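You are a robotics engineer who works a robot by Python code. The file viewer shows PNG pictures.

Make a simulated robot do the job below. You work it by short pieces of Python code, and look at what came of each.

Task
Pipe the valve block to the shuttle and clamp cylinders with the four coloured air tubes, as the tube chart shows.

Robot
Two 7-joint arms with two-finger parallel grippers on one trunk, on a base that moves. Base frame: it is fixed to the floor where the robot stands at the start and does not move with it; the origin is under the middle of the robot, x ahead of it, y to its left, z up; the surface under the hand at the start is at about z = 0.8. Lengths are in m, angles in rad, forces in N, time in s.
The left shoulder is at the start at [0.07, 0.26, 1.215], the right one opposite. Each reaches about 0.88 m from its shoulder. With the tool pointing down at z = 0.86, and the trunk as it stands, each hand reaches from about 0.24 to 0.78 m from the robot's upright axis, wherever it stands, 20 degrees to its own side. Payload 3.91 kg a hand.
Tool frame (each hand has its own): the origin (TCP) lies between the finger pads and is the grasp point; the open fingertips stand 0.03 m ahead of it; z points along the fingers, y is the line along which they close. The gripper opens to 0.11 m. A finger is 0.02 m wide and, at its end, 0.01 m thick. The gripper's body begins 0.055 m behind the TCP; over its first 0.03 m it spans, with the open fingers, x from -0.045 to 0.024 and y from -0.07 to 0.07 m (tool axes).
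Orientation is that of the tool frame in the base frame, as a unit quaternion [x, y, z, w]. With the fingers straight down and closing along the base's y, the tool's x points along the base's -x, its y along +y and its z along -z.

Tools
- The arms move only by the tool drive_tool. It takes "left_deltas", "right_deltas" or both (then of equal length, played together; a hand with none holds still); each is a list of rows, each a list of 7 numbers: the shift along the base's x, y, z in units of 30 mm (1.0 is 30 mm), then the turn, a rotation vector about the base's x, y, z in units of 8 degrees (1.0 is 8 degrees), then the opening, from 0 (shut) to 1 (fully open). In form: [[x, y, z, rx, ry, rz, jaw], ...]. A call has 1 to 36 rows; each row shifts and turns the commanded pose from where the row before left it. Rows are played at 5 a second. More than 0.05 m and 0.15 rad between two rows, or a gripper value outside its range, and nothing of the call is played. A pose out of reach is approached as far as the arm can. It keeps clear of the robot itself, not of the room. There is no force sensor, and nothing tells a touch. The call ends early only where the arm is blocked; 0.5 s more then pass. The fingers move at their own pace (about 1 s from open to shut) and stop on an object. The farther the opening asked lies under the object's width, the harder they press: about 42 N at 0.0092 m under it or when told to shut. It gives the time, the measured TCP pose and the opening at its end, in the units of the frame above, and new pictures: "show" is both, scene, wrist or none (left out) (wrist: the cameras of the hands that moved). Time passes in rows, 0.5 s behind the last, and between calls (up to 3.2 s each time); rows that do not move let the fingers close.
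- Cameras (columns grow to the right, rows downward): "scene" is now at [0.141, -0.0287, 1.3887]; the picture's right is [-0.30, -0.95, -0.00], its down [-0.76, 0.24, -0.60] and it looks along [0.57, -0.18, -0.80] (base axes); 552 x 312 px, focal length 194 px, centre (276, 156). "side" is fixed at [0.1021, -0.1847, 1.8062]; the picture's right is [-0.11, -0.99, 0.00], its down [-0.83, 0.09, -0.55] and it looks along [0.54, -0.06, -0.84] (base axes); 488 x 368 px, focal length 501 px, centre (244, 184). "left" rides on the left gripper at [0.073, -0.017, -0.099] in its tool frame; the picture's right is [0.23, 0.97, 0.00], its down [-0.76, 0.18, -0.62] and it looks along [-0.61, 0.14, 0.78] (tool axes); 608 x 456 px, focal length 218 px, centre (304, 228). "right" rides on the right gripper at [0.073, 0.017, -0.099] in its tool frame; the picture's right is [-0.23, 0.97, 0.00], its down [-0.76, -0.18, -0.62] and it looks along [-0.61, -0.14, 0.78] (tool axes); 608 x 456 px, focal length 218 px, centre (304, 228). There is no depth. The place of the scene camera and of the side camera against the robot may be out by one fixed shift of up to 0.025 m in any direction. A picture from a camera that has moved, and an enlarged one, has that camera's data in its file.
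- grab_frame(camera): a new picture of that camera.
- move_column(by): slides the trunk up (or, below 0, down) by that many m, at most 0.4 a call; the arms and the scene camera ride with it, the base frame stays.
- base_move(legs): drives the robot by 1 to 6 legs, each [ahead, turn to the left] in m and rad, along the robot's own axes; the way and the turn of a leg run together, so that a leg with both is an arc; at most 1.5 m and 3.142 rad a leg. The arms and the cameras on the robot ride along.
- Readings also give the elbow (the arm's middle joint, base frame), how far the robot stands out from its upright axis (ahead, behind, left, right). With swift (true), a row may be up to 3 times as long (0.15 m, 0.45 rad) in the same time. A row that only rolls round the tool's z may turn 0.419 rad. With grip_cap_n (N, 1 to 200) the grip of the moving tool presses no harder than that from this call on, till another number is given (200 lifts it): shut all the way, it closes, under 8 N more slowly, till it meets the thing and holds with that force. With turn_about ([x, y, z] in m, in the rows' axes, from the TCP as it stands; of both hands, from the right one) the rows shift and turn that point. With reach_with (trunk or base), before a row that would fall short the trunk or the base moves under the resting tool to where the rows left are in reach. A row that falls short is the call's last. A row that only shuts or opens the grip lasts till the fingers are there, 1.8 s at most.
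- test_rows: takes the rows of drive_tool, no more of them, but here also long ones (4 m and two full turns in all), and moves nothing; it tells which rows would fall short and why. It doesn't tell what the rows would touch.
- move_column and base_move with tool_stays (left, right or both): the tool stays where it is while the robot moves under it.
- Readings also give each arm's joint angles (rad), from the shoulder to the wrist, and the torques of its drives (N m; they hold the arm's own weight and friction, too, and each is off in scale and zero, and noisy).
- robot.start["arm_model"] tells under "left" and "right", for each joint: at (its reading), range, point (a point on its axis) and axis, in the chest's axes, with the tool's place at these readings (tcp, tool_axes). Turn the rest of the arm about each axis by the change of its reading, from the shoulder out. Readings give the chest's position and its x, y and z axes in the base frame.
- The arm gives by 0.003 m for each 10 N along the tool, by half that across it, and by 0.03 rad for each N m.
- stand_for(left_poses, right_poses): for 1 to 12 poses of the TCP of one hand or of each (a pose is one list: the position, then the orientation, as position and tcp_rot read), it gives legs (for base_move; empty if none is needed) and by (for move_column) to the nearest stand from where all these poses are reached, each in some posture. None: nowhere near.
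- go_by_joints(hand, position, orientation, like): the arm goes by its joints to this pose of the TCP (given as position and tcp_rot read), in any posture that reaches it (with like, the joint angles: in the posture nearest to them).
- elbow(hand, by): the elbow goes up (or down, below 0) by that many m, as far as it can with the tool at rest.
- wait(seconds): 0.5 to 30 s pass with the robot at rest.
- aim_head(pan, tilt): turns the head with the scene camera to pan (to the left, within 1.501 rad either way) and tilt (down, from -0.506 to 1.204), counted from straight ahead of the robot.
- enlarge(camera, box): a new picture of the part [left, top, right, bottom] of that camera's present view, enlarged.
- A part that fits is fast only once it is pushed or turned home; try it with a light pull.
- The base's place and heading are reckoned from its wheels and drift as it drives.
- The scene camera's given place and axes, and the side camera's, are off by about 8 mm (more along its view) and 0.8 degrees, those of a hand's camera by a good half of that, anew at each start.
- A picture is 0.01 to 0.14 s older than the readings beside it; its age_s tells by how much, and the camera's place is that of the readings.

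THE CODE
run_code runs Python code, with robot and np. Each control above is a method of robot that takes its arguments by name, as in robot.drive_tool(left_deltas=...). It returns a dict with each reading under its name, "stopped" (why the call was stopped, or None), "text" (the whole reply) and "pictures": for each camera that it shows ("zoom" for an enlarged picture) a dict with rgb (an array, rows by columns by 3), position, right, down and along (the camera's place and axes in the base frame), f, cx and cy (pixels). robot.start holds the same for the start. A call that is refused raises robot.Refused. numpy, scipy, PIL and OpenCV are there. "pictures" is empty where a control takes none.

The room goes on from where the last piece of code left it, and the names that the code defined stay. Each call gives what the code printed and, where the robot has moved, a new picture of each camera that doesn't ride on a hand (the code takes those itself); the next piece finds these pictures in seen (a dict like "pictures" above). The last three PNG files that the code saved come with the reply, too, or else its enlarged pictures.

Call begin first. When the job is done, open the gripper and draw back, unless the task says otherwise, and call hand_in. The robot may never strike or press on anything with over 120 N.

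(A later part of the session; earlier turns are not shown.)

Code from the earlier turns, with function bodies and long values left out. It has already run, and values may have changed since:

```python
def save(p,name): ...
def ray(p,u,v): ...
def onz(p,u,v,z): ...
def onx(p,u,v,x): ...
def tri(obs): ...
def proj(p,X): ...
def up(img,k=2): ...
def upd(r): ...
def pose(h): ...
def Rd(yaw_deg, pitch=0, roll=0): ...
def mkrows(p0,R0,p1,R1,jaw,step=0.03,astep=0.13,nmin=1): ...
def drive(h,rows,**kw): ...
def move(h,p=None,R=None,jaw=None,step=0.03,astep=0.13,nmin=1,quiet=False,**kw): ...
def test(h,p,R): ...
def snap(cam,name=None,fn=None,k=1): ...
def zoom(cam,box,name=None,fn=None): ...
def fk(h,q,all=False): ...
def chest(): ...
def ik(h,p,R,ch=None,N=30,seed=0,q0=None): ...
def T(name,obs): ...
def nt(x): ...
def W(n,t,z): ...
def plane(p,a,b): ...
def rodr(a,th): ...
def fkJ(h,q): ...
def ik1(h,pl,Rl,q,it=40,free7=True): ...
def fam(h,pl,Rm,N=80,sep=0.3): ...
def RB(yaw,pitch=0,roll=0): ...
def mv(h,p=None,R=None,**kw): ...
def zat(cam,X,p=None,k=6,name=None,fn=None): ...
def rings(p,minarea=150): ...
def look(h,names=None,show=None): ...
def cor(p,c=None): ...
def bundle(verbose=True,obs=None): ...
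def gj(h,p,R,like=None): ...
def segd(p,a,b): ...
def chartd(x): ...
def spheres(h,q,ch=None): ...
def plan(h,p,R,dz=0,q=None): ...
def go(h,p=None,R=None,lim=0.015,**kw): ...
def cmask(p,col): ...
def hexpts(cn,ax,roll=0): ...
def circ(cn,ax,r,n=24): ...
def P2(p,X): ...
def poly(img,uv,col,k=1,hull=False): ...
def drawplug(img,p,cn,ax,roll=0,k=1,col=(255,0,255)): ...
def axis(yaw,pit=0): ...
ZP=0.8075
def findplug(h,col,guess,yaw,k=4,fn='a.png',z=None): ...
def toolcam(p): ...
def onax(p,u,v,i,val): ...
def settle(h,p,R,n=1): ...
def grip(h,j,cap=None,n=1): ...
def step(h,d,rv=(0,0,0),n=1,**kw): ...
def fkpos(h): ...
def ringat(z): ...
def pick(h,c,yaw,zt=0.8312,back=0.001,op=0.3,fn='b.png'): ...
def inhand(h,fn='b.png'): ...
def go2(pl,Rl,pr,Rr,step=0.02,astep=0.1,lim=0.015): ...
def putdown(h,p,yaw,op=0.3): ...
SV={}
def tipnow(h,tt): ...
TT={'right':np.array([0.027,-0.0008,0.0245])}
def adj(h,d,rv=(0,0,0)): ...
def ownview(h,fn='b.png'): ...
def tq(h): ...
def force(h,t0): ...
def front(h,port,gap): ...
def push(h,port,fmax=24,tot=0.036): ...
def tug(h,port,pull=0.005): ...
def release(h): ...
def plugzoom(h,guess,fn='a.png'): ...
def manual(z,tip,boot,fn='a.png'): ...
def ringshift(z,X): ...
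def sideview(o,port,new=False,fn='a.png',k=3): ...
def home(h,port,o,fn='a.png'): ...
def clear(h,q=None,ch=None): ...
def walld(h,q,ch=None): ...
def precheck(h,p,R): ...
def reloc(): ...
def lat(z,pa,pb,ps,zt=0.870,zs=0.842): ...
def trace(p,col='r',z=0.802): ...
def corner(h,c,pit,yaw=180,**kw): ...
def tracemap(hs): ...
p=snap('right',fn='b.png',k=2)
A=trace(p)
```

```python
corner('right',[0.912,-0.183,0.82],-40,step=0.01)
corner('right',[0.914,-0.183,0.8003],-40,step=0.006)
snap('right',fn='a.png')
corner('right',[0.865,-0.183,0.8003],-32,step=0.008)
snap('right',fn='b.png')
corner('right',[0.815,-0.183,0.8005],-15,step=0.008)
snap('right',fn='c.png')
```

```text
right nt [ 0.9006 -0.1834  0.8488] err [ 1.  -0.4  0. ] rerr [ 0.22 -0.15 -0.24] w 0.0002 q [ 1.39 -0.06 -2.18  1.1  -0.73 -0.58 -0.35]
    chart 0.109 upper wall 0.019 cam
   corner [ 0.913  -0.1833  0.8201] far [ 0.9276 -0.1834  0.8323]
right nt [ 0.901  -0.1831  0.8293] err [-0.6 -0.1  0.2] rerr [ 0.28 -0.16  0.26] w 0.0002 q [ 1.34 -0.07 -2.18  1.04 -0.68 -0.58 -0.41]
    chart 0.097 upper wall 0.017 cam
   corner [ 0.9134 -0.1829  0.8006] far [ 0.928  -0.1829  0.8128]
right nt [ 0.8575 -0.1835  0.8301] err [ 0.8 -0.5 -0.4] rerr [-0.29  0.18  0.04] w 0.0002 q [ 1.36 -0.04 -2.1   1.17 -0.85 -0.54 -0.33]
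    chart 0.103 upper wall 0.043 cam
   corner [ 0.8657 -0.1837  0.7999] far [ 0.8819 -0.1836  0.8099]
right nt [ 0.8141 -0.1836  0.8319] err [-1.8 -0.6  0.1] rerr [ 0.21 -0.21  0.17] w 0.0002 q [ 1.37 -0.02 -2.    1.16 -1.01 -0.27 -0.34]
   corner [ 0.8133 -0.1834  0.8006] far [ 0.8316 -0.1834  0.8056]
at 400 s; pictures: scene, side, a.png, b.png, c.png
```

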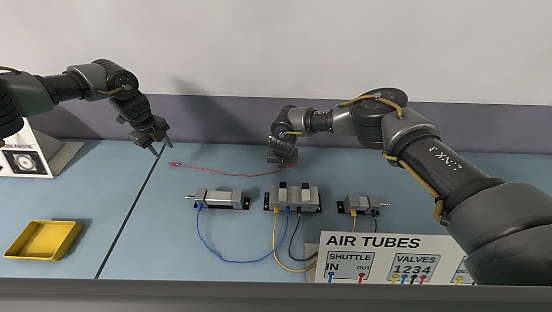

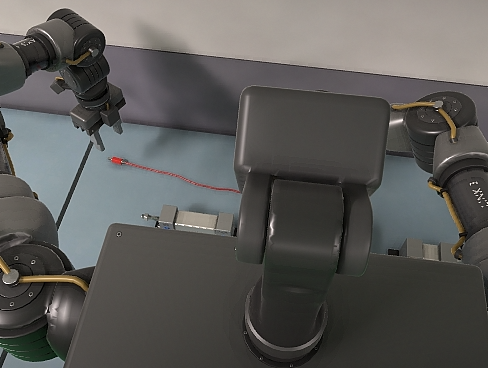

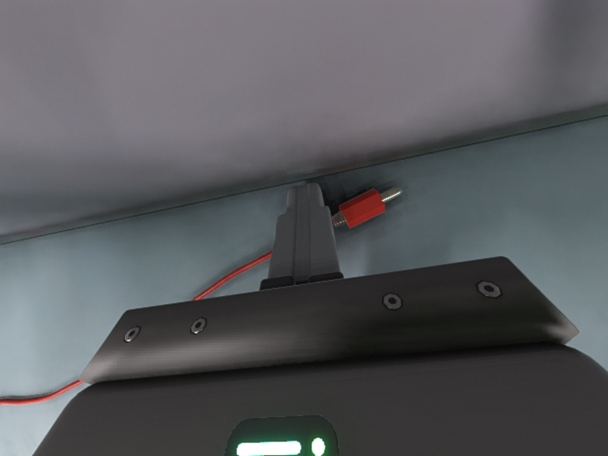

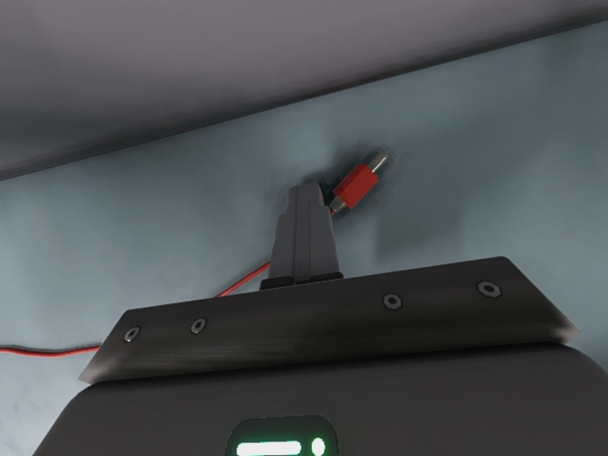

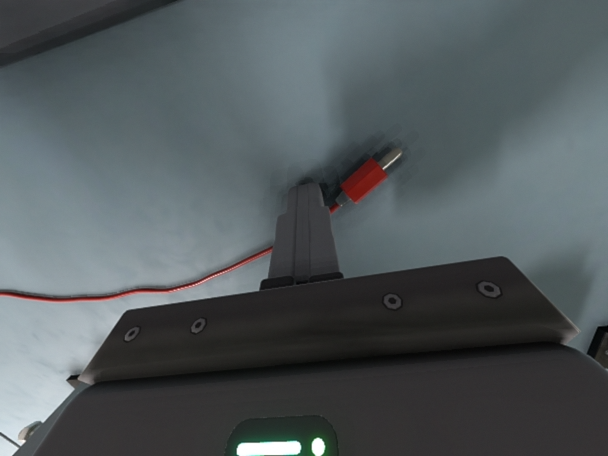

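```python
gR=nt(onz(cor(snap('right')),364,181,ZP));print(gR)
corner('right',[0.825,-0.183,0.82],-15,step=0.008)
go('right',[0.81,-0.20,0.90],RB(150))
go('right',[gR[0],gR[1],0.89],RB(118),jaw=0.45)
cr,yr=findplug('right','r',gR,-62,fn='b.png')
gL=nt(onz(cor(snap('left')),309,144,ZP));print(gL)
go('left',[gL[0],gL[1],0.89],RB(255))
cl,yl=findplug('left','r',gL,75,fn='a.png')
```

```text
[ 0.8283 -0.2191  0.8075]
right nt [ 0.8281 -0.182   0.8538] err [2.1 1.  2.5] rerr [-0.26 -0.05 -0.49] w 0.0002 q [ 1.4  -0.04 -1.98  1.13 -1.05 -0.24 -0.34]
    chart 0.113 upper wall 0.034 cam
   corner [ 0.8272 -0.1821  0.8225] far [ 0.8456 -0.1822  0.8274]
right nt [ 0.8104 -0.2     0.8989] err [ 0.4 -0.  -1.1] rerr [0.19 0.17 0.17] w 0.0002 q [ 1.45 -0.01 -1.83  1.05 -1.29  0.02  0.05]
    chart 0.120 upper wall 0.040 cam
right nt [ 0.827  -0.218   0.8892] err [-1.3  1.1 -0.8] rerr [ 0.23  0.11 -0.05] w 0.0493 q [ 1.44  0.   -1.86  0.98 -1.26  0.05  0.54]
    chart 0.120 upper wall 0.038 body
r plug [ 0.8278 -0.2201  0.8075] yaw -57.3 res px 2.01
[0.8064 0.2617 0.8075]
left nt [0.8059 0.2604 0.8892] err [-0.5 -1.3 -0.8] rerr [-0.06  0.1   0.2 ] w 0.0488 q [ 1.46  0.69 -1.89  1.16 -1.18  0.08  0.21]
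r plug [0.8068 0.2642 0.8075] yaw 81.2 res px 2.16
at 405 s; pictures: scene, side, b.png, a.png
```

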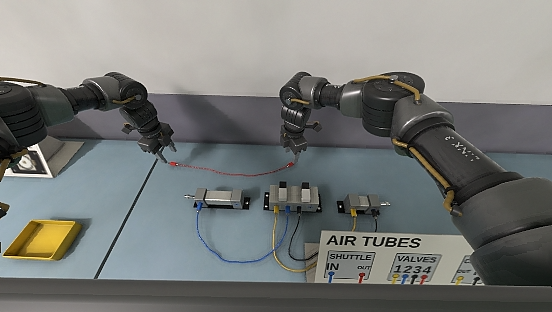

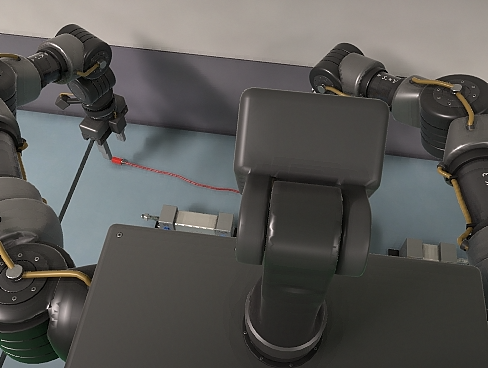

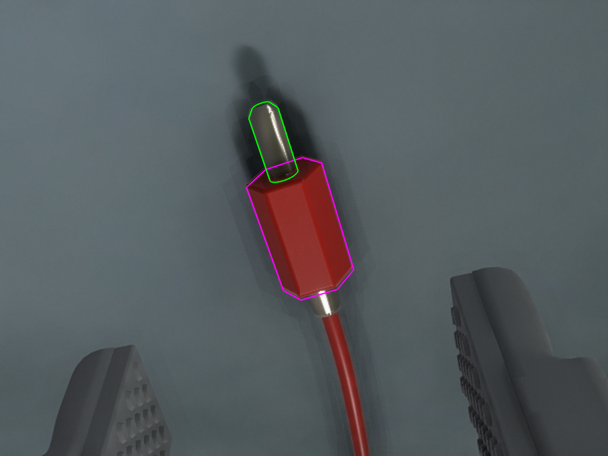

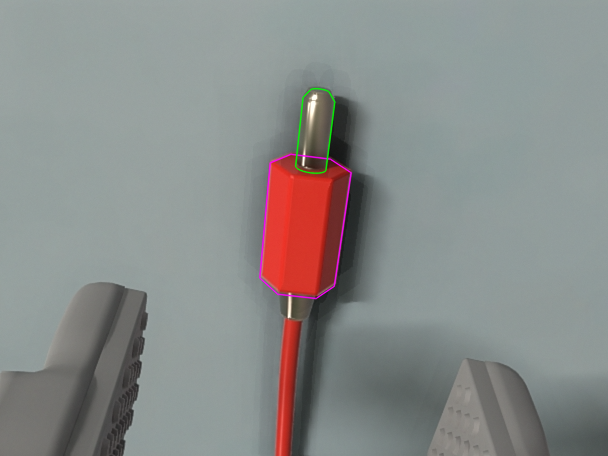

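```python
pick('right',cr,yr,back=0.002,fn='b.png');print(clear('right'))
pick('left',cl,yl,back=0.002,fn='a.png');print(clear('left'))
go2([0.80,0.255,0.90],RB(265),[0.81,-0.222,0.90],RB(105))
go2([0.78,0.235,1.01],RB(270),[0.78,-0.245,1.01],RB(90))
```

```text
right nt [ 0.8277 -0.2195  0.8549] err [ 1.  -1.1 -0.1] rerr [-0.11 -0.35  0.29] w 0.0332 q [ 1.39 -0.02 -1.92  0.9  -1.19  0.06  0.42]
    chart 0.110 upper wall 0.039 body
right nt [ 0.8268 -0.2185  0.8305] err [ 0.1 -0.1 -0.7] rerr [-0.02  0.16 -0.29] w 0.0332 q [ 1.35 -0.06 -1.94  0.81 -1.16  0.08  0.39]
    chart 0.100 upper wall 0.040 body
right width 0.0145 [ 0.8269 -0.2182  0.8304]
chart 0.100 upper wall 0.040 body
left nt [0.8063 0.2636 0.8547] err [-0.2  1.4 -0.3] rerr [-0.07 -0.32 -0.12] w 0.0328 q [ 1.39  0.67 -1.87  1.09 -1.13  0.06  0.28]
left nt [0.8059 0.2605 0.8323] err [-0.6 -1.7  1.1] rerr [-0.03  0.25 -0.12] w 0.0328 q [ 1.35  0.63 -1.88  1.02 -1.1   0.07  0.25]
left width 0.0143 [0.8062 0.2607 0.8321]
chart 0.407 upper wall 0.058 body
left [0.8012 0.2552 0.9003] err [1.2 0.2 0.3] 0.0143 [ 1.46  0.71 -1.83  1.22 -1.23  0.04  0.4 ] chart 0.421 upper wall 0.067 body
right [ 0.8082 -0.2221  0.9015] err [-1.8 -0.1  1.5] 0.0145 [ 1.48  0.05 -1.89  1.14 -1.24  0.04  0.88] chart 0.128 upper wall 0.056 body
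left [0.7789 0.2343 1.0113] err [-1.1 -0.7  1.3] 0.0143 [ 1.81  0.75 -2.04  1.53 -1.28  0.19  0.74] chart 0.435 upper wall 0.088 body
right [ 0.7821 -0.2448  1.0079] err [ 2.1  0.2 -2.1] 0.0145 [ 1.76  0.17 -1.94  1.53 -1.23  0.2   1.38] chart 0.168 upper wall 0.086 body
at 416 s; pictures: scene, side, b.png, a.png
```

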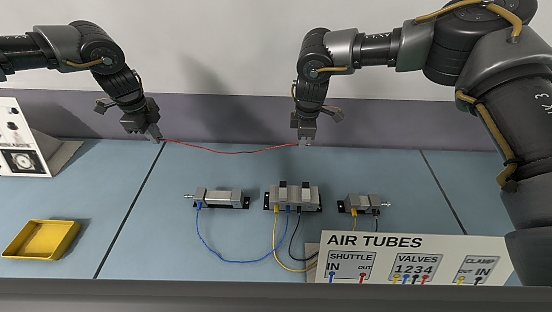

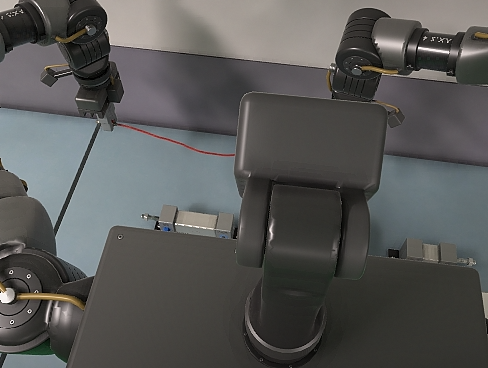

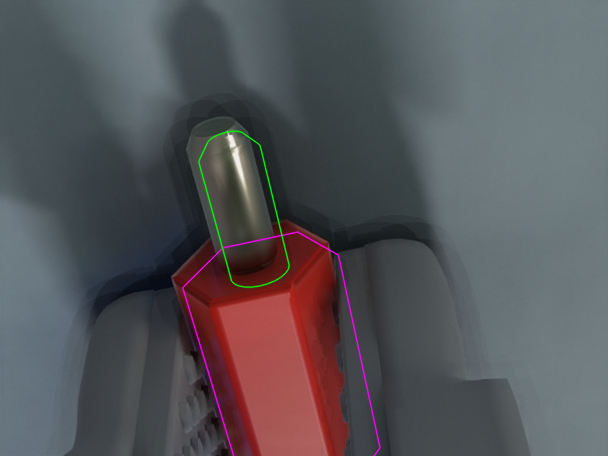

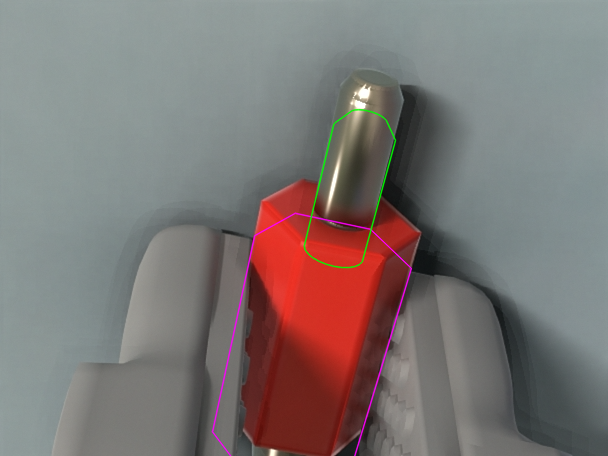

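```python
r=upd(robot.base_move(legs=[[-0.09,0]]));print(r['robot x, y, heading'])
go2([0.54,0.20,1.01],RB(270),[0.595,-0.27,1.01],RB(95))
go2([0.52,0.12,0.98],RB(250),[0.578,-0.283,0.98],RB(180))
TT['right']=np.array([0.0278,0,0.0235])
go2([0.53,0.0,0.93],RB(215),[0.574,-0.283,0.93],RB(180))
go2([0.535,0.0,0.865],RB(215),front('right','p4',0.022),RB(180),step=0.015)
snap('right',fn='b.png',k=2);snap('left',fn='a.png')
```

```text
[0.091, -0.2008, -0.242]
left [0.5355 0.2021 1.0111] err [-4.5  2.1  1.1] 0.0143 [ 1.9   0.98 -2.07  2.23 -1.29  0.    1.19] chart 0.425 body wall 0.332 body
right [ 0.5915 -0.2687  1.0142] err [-3.5  1.3  4.2] 0.0145 [ 1.82  0.26 -1.95  2.   -1.19  0.09  1.66] chart 0.042 body wall 0.274 body
left [0.5231 0.1177 0.9796] err [ 3.1 -2.3 -0.4] 0.0143 [ 1.78  0.74 -2.04  2.32 -1.23 -0.1   1.15] chart 0.336 body wall 0.340 j5
right [ 0.5805 -0.2844  0.9774] err [ 2.5 -1.4 -2.6] 0.0145 [ 1.82  0.26 -2.08  2.05 -1.08  0.01  0.18] chart 0.061 body wall 0.253 cam
left [ 0.5286 -0.0004  0.9296] err [-1.4 -0.4 -0.4] 0.0143 [ 1.63  0.37 -2.04  2.17 -1.16 -0.2   0.76] chart 0.208 body wall 0.309 upper
right [ 0.574  -0.2831  0.9293] err [ 0.  -0.1 -0.7] 0.0145 [ 1.7   0.24 -2.13  2.   -1.04 -0.1   0.15] chart 0.050 j6 wall 0.259 cam
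left [0.5341 0.0011 0.8636] err [-0.9  1.1 -1.4] 0.0143 [ 1.48  0.36 -2.08  2.02 -1.1  -0.3   0.62] chart 0.209 body wall 0.312 upper
right [ 0.5737 -0.2826  0.8668] err [ 0.2  0.1 -0. ] 0.0145 [ 1.56  0.22 -2.17  1.88 -0.99 -0.18  0.06] chart 0.041 j6 wall 0.259 cam
at 428 s; pictures: scene, side, b.png, a.png
```

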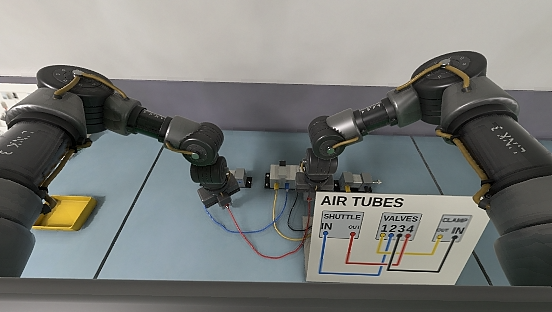

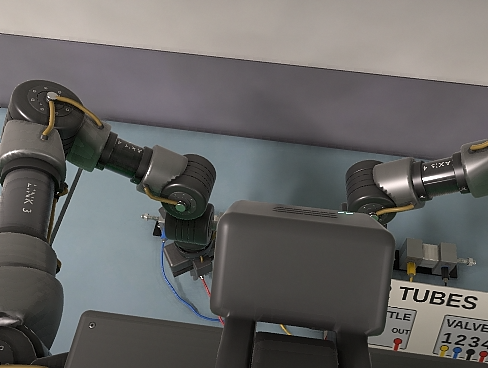

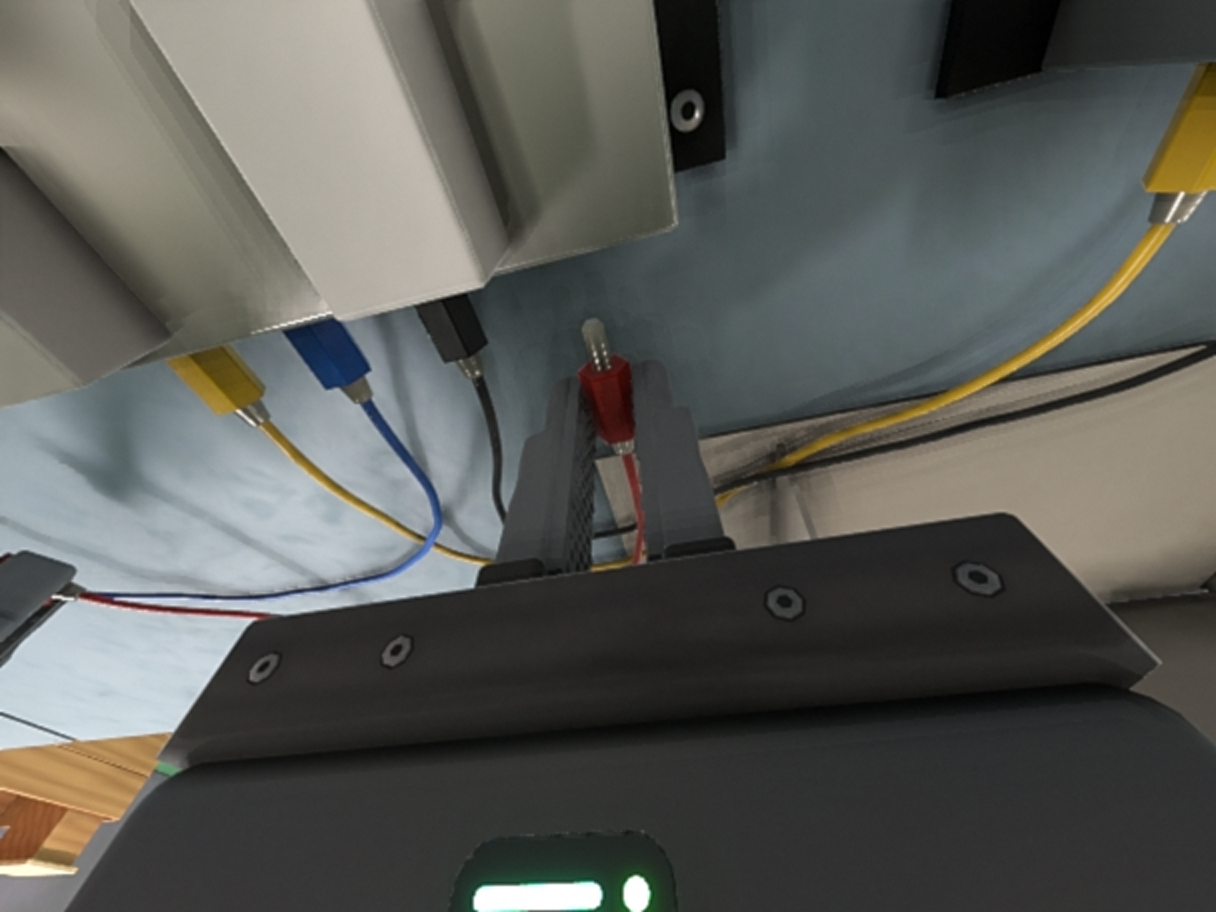

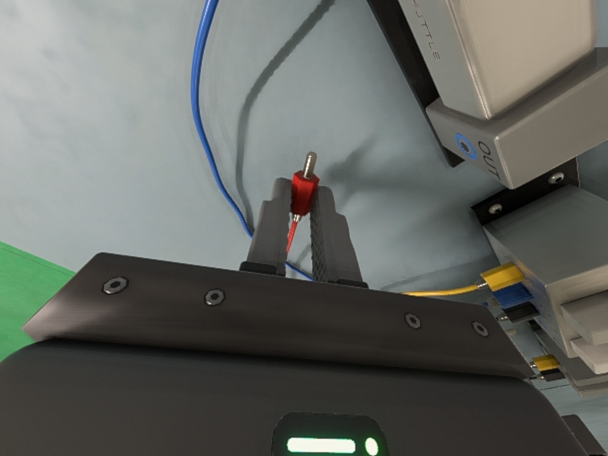

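```python
putdown('left',[0.545,-0.005],32)
go('left',[0.555,-0.06,0.95],RB(270,10),jaw=0.7)
go('left',[0.562,-0.145,0.945],RB(275,20));print(clear('left'))
sideview('left','p4',True)
z=zoom('right',[165,95,368,247],'own');save(up(z['rgb']),'b.png');z=cor(z)
```

```text
left nt [ 0.5471 -0.0063  0.8515] err [ 2.1 -1.3  1.5] rerr [ 0.11  0.02 -0.12] w 0.0143 q [ 1.46  0.34 -2.09  1.94 -1.09 -0.29  0.52]
left nt [ 0.5452 -0.0041  0.8329] err [0.2 0.9 0.4]  w 0.0143 q [ 1.42  0.33 -2.1   1.91 -1.07 -0.32  0.49]
left width 0.0337 [ 0.5451 -0.0041  0.8328]
left nt [ 0.5437 -0.0044  0.8994] err [-1.3  0.6 -0.6]  w 0.0337 q [ 1.56  0.35 -2.05  2.05 -1.14 -0.23  0.62]
left nt [ 0.5537 -0.0608  0.9496] err [-1.3 -0.8 -0.4] rerr [-0.24 -0.09 -0.13] w 0.0769 q [ 1.59  0.37 -1.88  2.08 -1.12 -0.14  1.64]
left nt [ 0.5632 -0.1469  0.9446] err [ 1.2 -1.9 -0.4] rerr [0.26 0.5  0.06] w 0.0769 q [ 1.5   0.27 -1.8   1.98 -1.02 -0.21  1.7 ]
chart 0.114 body wall 0.297 j5
ring anchored, shift px [ 3.6 -1.6]
px/mm 13.1 image-up is (n,t,z) [-0.   -0.58  0.82]
at 435 s; pictures: scene, side, a.png, b.png
```

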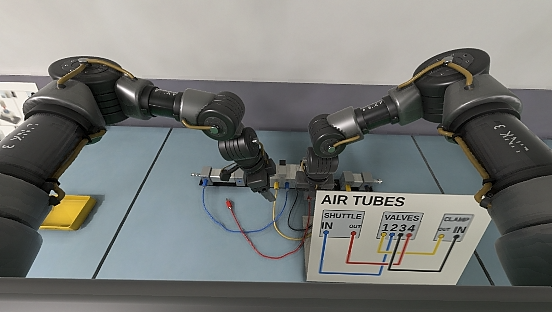

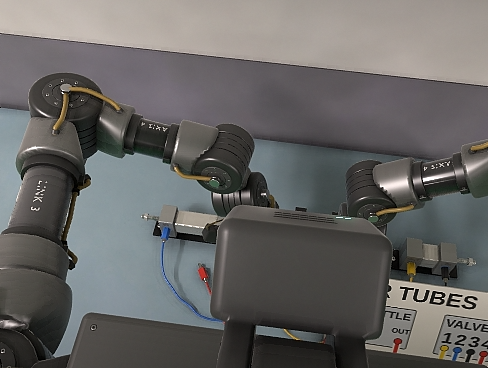

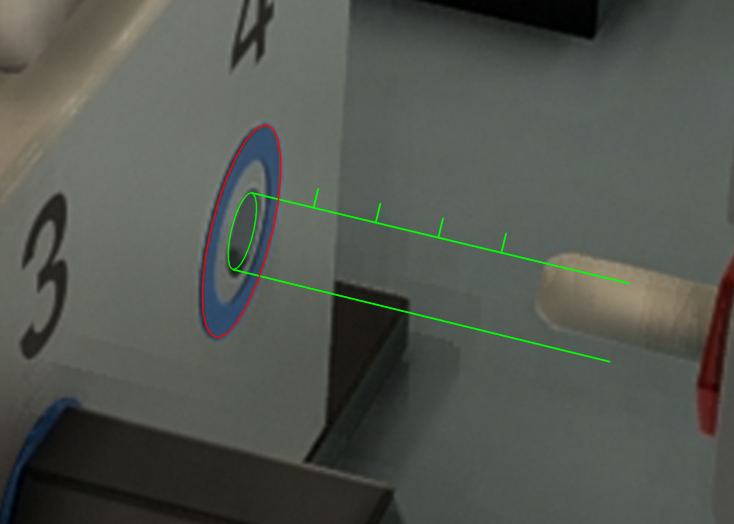

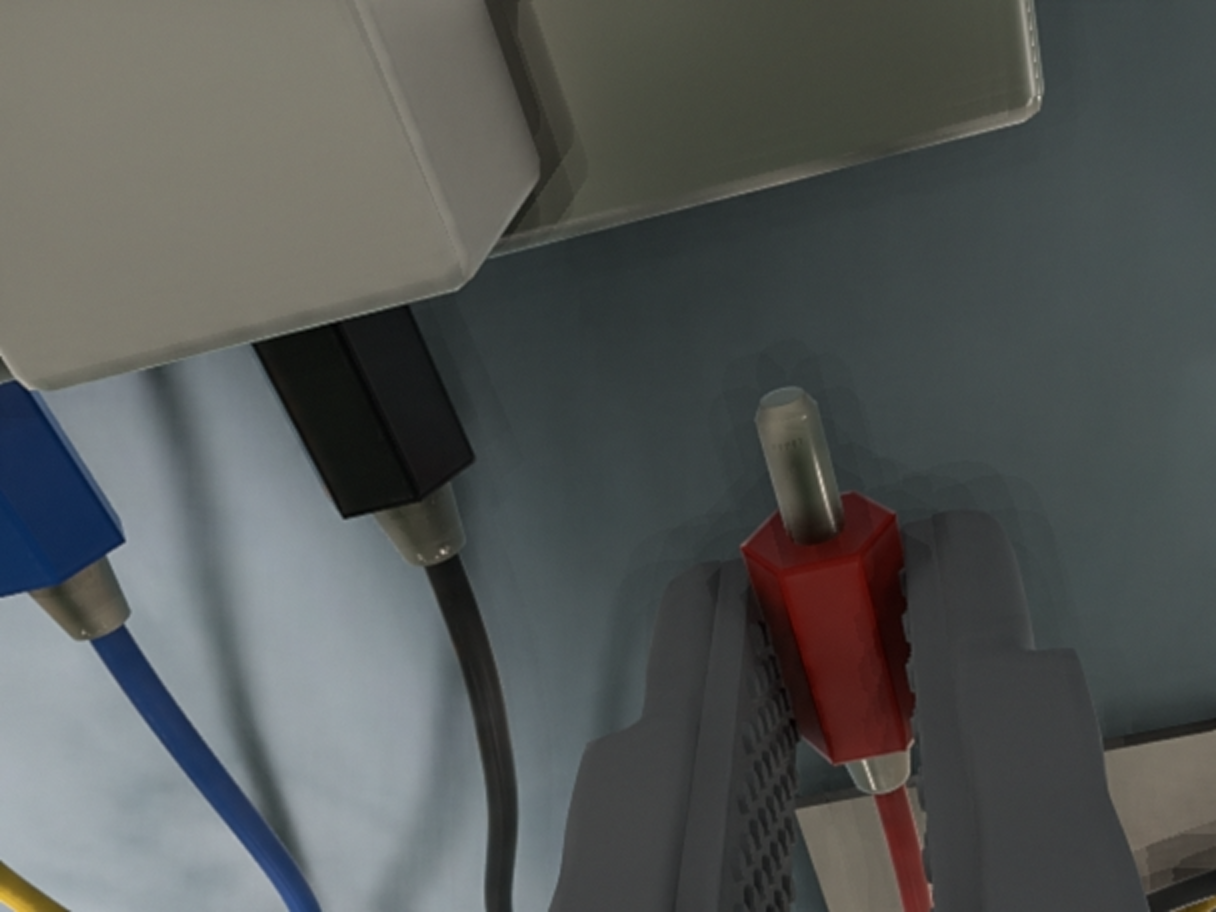

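```python
b2=nt(onz(z,68/2,574/2,.8425));b3=nt(onz(z,412/2,499/2,.8425));s=nt(onz(z,784/2,397/2,.8435));so=nt(onz(z,465/2,288/2,.892))
dt=(s[1]-(b3[1]-0.038))*1000;print(b2,b3,s,'dt',dt,'solenoid-stem',so[1]-s[1],'(aligned at p2: 0.0079)')
pe=SV['pe'];dz=(1.3-pe[1]*dt)/pe[2];print(dz)
adj('right',[19.5,-dt,-dz]);sideview('left','p4')
z=zoom('right',[165,95,368,247],'own');save(up(z['rgb']),'b.png');z=cor(z)
```

```text
[ 0.5996 -0.2055  0.8425] [ 0.5993 -0.2433  0.8425] [ 0.6014 -0.2816  0.8435] dt -0.29942751004974344 solenoid-stem 0.008198932123350933 (aligned at p2: 0.0079)
1.381850918551531
tip [ 0.6197 -0.2839  0.8421] w 0.0145
ring anchored, shift px [-1.6  0.9]
px/mm 13.1 image-up is (n,t,z) [-0.   -0.58  0.82]
at 435 s; pictures: scene, side, a.png, b.png
```

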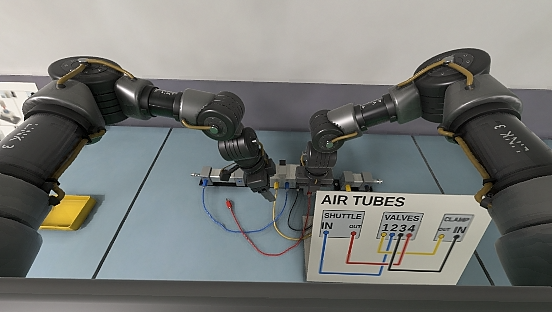

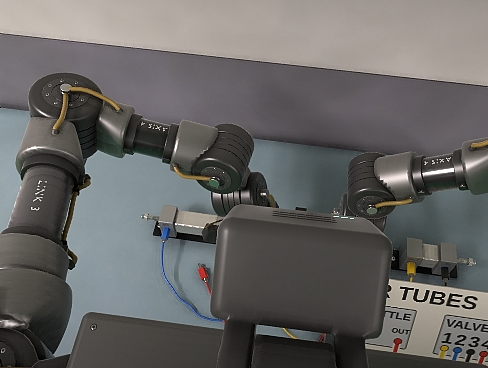

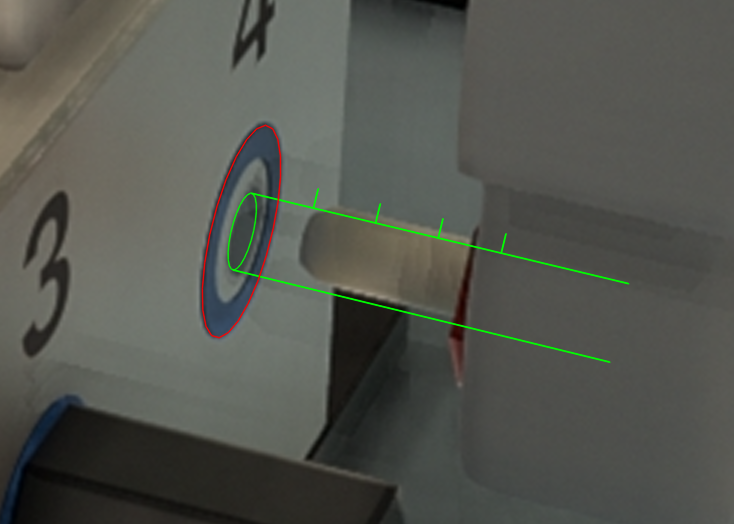

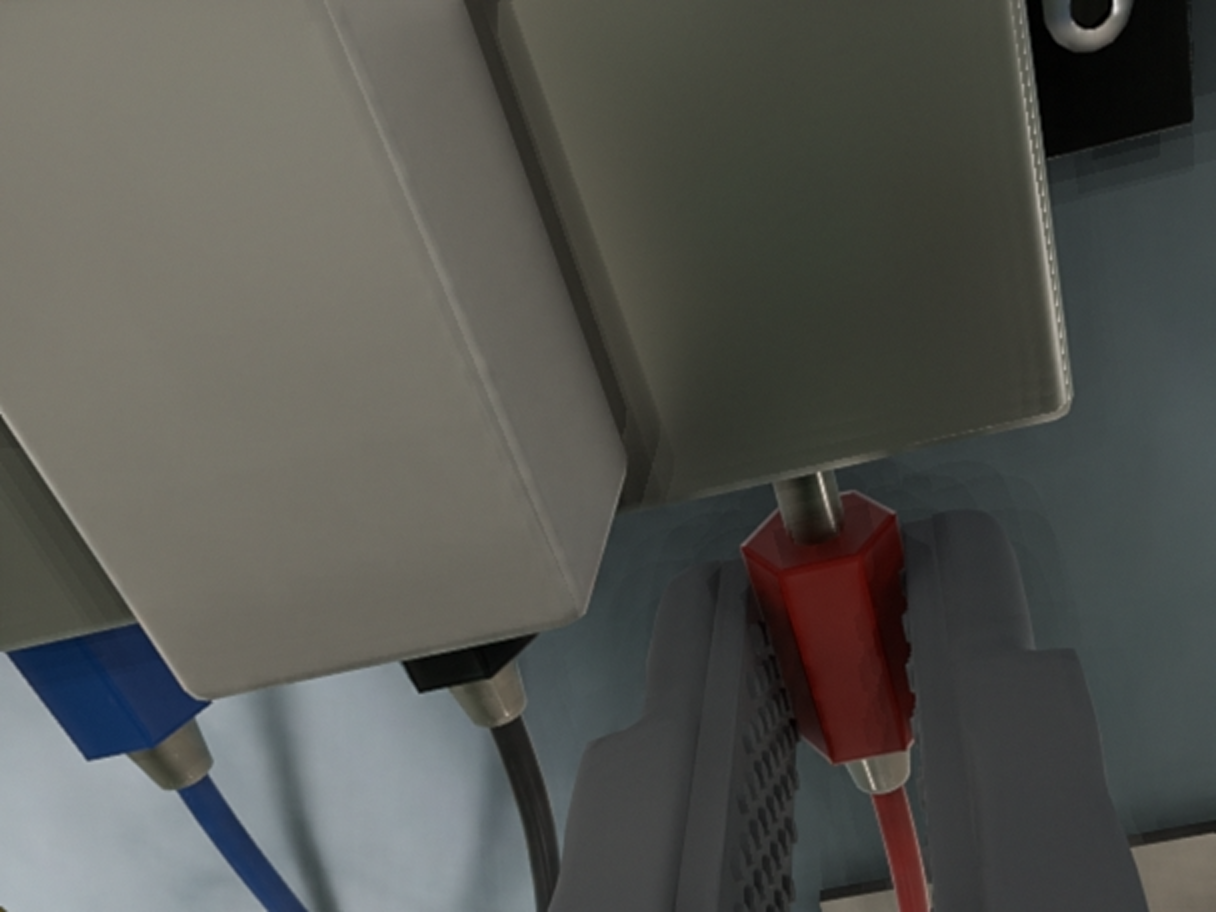

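```python
b3=nt(onz(z,484/2,675/2,.8425));s=nt(onz(z,784/2,397/2,.8425));dt=(s[1]-(b3[1]-0.038))*1000;print(dt)
adj('right',[0,float(np.clip(-dt,-0.8,0.8)),-0.1])
home('right','p4','left')
```

```text
-0.9978557217624195
tip [ 0.6182 -0.284   0.8418] w 0.0145
cmd 3 depth 0.3 lag -2.4 dt 1.6 dz -0.4 [ 0.8 -0.6  2.1] 0.0145
cmd 6 depth 2.1 lag -1.2 dt 3.2 dz 0.5 [ 1.6 -0.4 -0.4] 0.0145
cmd 9 depth 3.7 lag 0.2 dt 1.1 dz 0.2 [2.5 1.8 0.9] 0.0145
cmd 12 depth 4.1 lag 2.8 dt 1.3 dz 1.3 [4.4 0.5 2.6] 0.0145
cmd 15 depth 9.3 lag 0.7 dt 1.3 dz 0.1 [4.7 0.9 4.2] 0.0145
cmd 18 depth 9.9 lag 3.0 dt 1.0 dz -0.0 [8.9 0.8 4.1] 0.0145
cmd 21 depth 10.0 lag 5.9 dt 1.7 dz 0.4 [12.2 -0.1  5.8] 0.0145
cmd 24 depth 15.4 lag 3.5 dt 0.3 dz 1.0 [10.1 -1.2  9.6] 0.0145
cmd 27 depth 15.3 lag 6.6 dt 0.3 dz 0.9 [18.3  0.8  7. ] 0.0145
cmd 30 depth 15.4 lag 9.5 dt 0.4 dz 0.9 [19.8 -1.1 11.1] 0.0145
cmd 33 depth 15.4 lag 12.6 dt 0.4 dz 0.8 [25.5 -1.9 13.1] 0.0145
tug -12.6 depth 15.3 [5.6 0.1 1.2]
tug -4.0 depth 15.3 [-2.1 -0.   1. ]
tug 4.0 depth 15.3 [3.2 3.2 0.9]
right width 0.0265 [ 0.6126 -0.2816  0.8655]
ring not seen, old anchor
px/mm 13.1 image-up is (n,t,z) [-0.   -0.58  0.82]
at 445 s; pictures: scene, side, a.png
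```

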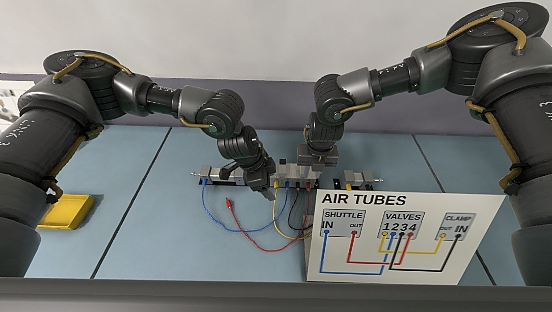

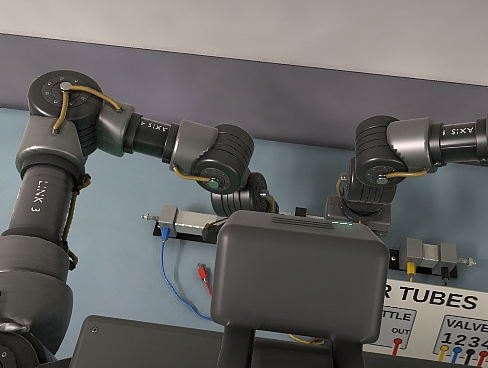

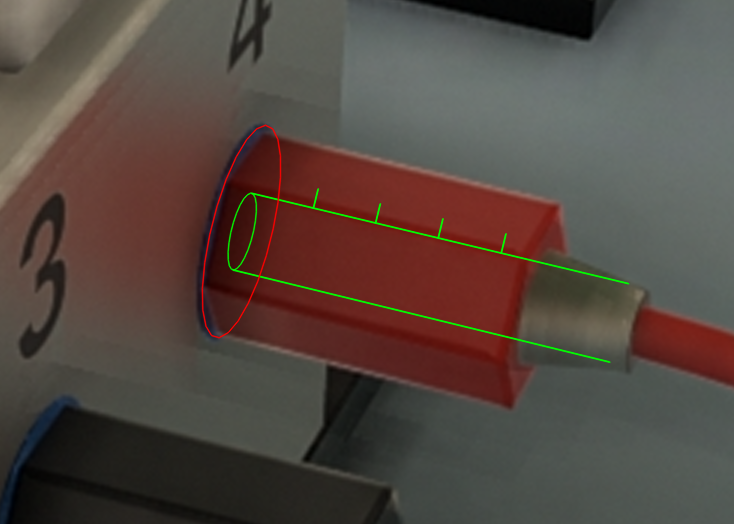

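```python
go('left',[0.55,-0.03,0.95],RB(250),jaw=0.45)
go('left',[0.545,-0.003,0.89],RB(208))
c_,y_=findplug('left','r',[0.545,-0.003],25);snap('left',fn='b.png')
```

```text
left nt [ 0.5501 -0.0297  0.9494] err [ 0.1  0.3 -0.6] rerr [-0.   -0.   -0.03] w 0.0496 q [ 1.68  0.3  -1.97  2.11 -1.2  -0.09  1.39]
left nt [ 0.543  -0.0015  0.8915] err [-2.   1.5  1.5] rerr [ 0.24 -0.09 -0.06] w 0.0496 q [ 1.56  0.35 -2.08  2.05 -1.12 -0.24  0.54]
r plug [ 0.547  -0.0039  0.8075] yaw 30.0 res px 1.74
at 449 s; pictures: scene, side, a.png, b.png
```

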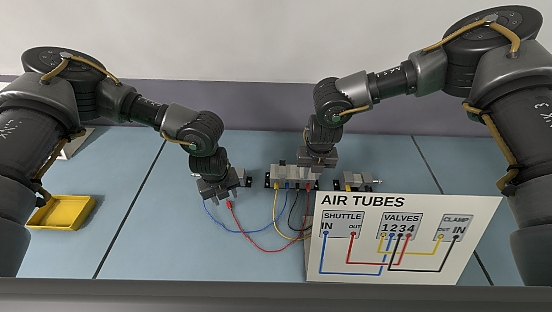

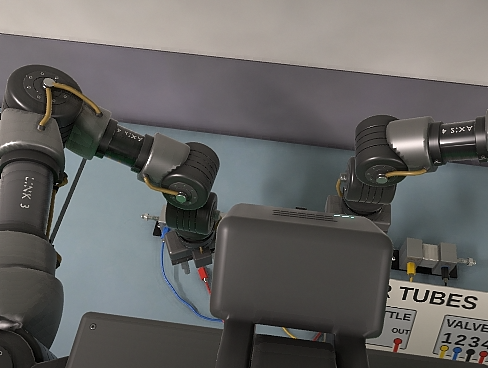

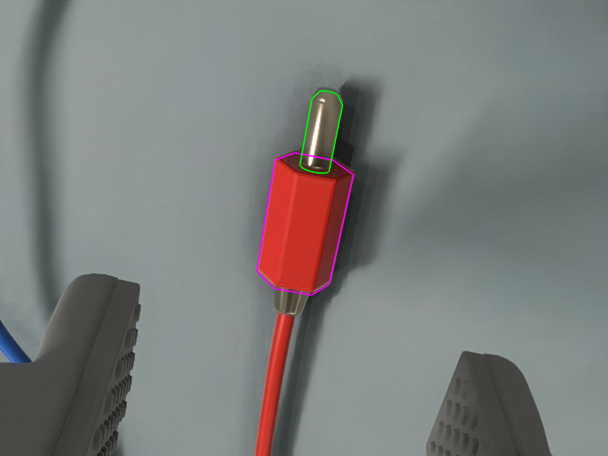

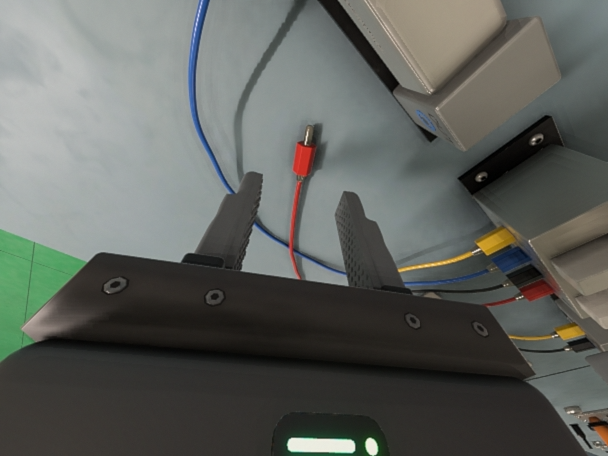

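```python
pick('left',c_,y_,back=0.002,fn='c.png')
TT['left']=np.array([0.028,0,0.0235])
go('left',[c_[0],c_[1],0.866],None)
go('left',front('left','shOUT',0.022),RB(180),step=0.015)
go('right',[0.597,-0.26,0.96],RB(90),jaw=0.7)
go('right',[0.572,-0.175,0.94],RB(85,20));print(clear('right'))
sideview('right','shOUT',True);z=ownview('left')
```

```text
left nt [ 0.5472 -0.0044  0.8539] err [ 2.   0.5 -1.1] rerr [-0.14  0.21  0.01] w 0.0329 q [ 1.48  0.33 -2.11  1.95 -1.06 -0.28  0.49]
left nt [ 0.5455 -0.0071  0.8317] err [ 0.3 -2.2  0.5] rerr [-0.17 -0.48  0.01] w 0.0329 q [ 1.43  0.32 -2.12  1.91 -1.04 -0.32  0.46]
left width 0.0147 [ 0.5457 -0.0072  0.8317]
left nt [ 0.5446 -0.0025  0.8674] err [-2.4  1.4  1.4]  w 0.0147 q [ 1.52  0.34 -2.11  2.   -1.07 -0.28  0.53]
left nt [ 0.5735 -0.0335  0.8636] err [ 0.8 -0.8 -2.8] rerr [-0.11  0.02  0.25] w 0.0147 q [ 1.53  0.25 -2.12  1.86 -1.04 -0.19 -0.02]
right nt [ 0.5965 -0.2595  0.9588] err [-0.5  0.5 -1.2] rerr [-0.13 -0.39 -0.49] w 0.0773 q [ 1.68  0.24 -1.92  1.92 -1.23 -0.02  1.7 ]
    chart 0.050 body wall 0.272 body
right nt [ 0.5751 -0.1742  0.9406] err [3.1 0.8 0.6] rerr [-0.15  0.02  0.51] w 0.0773 q [ 1.52  0.27 -1.83  1.96 -0.99 -0.21  1.72]
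    chart 0.052 j6 wall 0.282 upper
chart 0.052 j6 wall 0.282 upper
ring anchored, shift px [-6.1 -1.4]
px/mm 13.1 image-up is (n,t,z) [-0.    0.56  0.83]
at 458 s; pictures: scene, side, c.png, a.png, b.png
```

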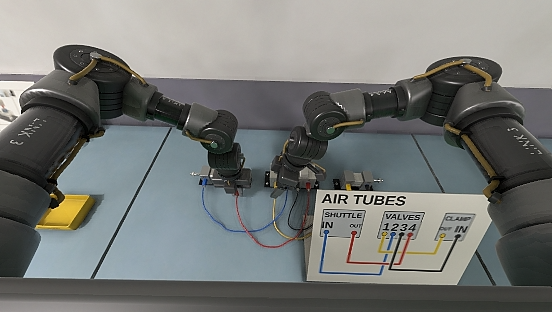

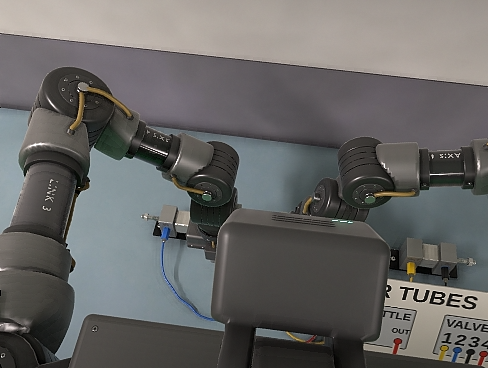

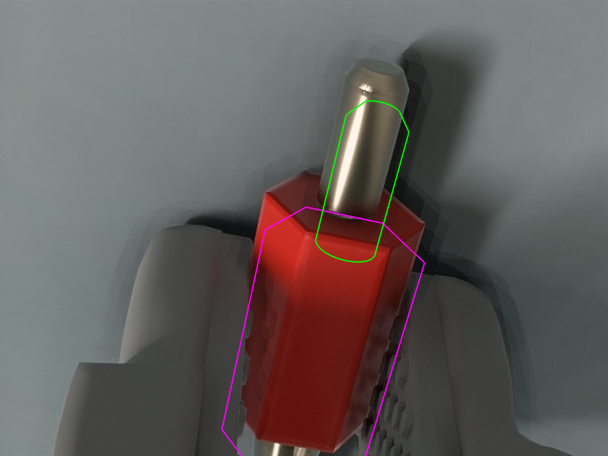

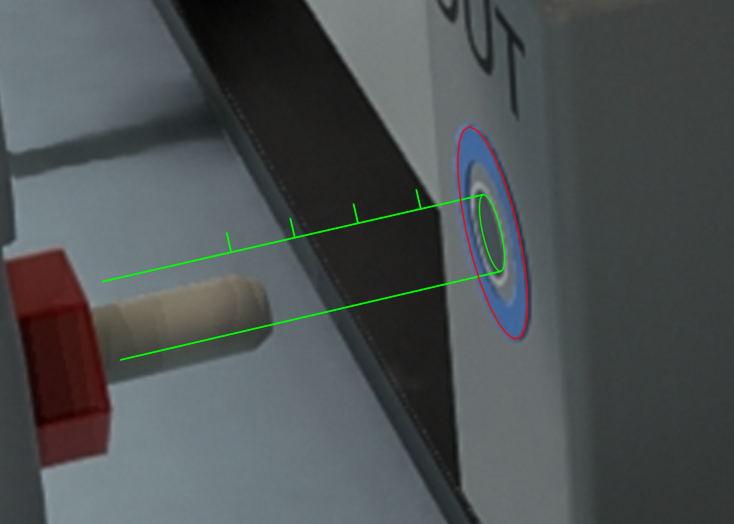

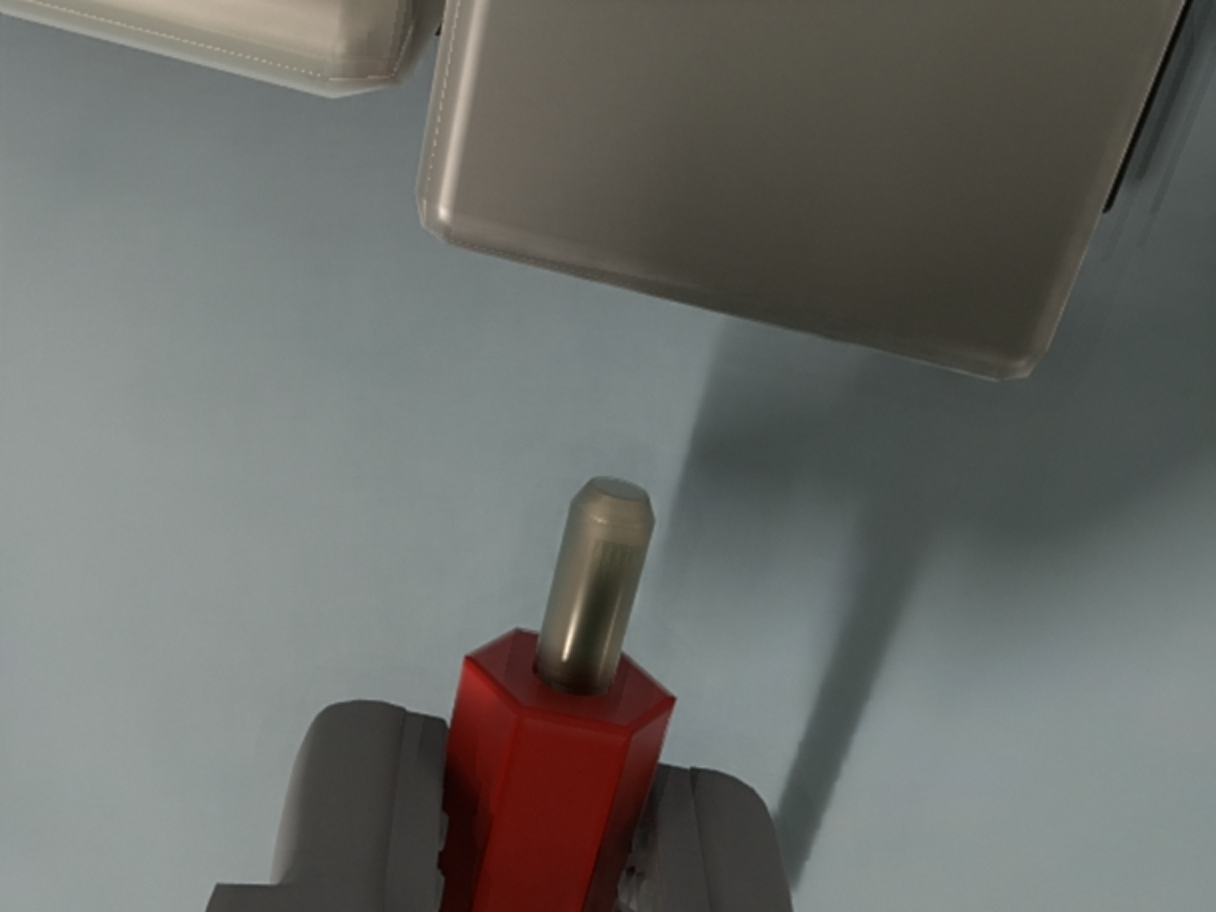

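```python
TT['left']=np.array([0.0305,0,0.0235])
dt=lat(z,(413,236),(1040,388),(614,489),zs=0.841);pe=SV['pe'];dz=(-1.6-pe[1]*dt)/pe[2];print(dt,dz)
adj('left',[13.5,-dt,-dz]);sideview('right','shOUT');z=ownview('left')
```

```text
cap [ 0.6231 -0.0196  0.87  ] [ 0.6233 -0.0511  0.87  ] w 0.0315 stem [ 0.6041 -0.0354  0.841 ] stem - centre mm -0.1
-0.08159835895428513 -1.8715411102341624
tip [ 0.6178 -0.0332  0.8429] w 0.0147
ring anchored, shift px [-0.6 -0.4]
px/mm 13.1 image-up is (n,t,z) [-0.    0.56  0.83]
at 459 s; pictures: scene, side, a.png, b.png
```

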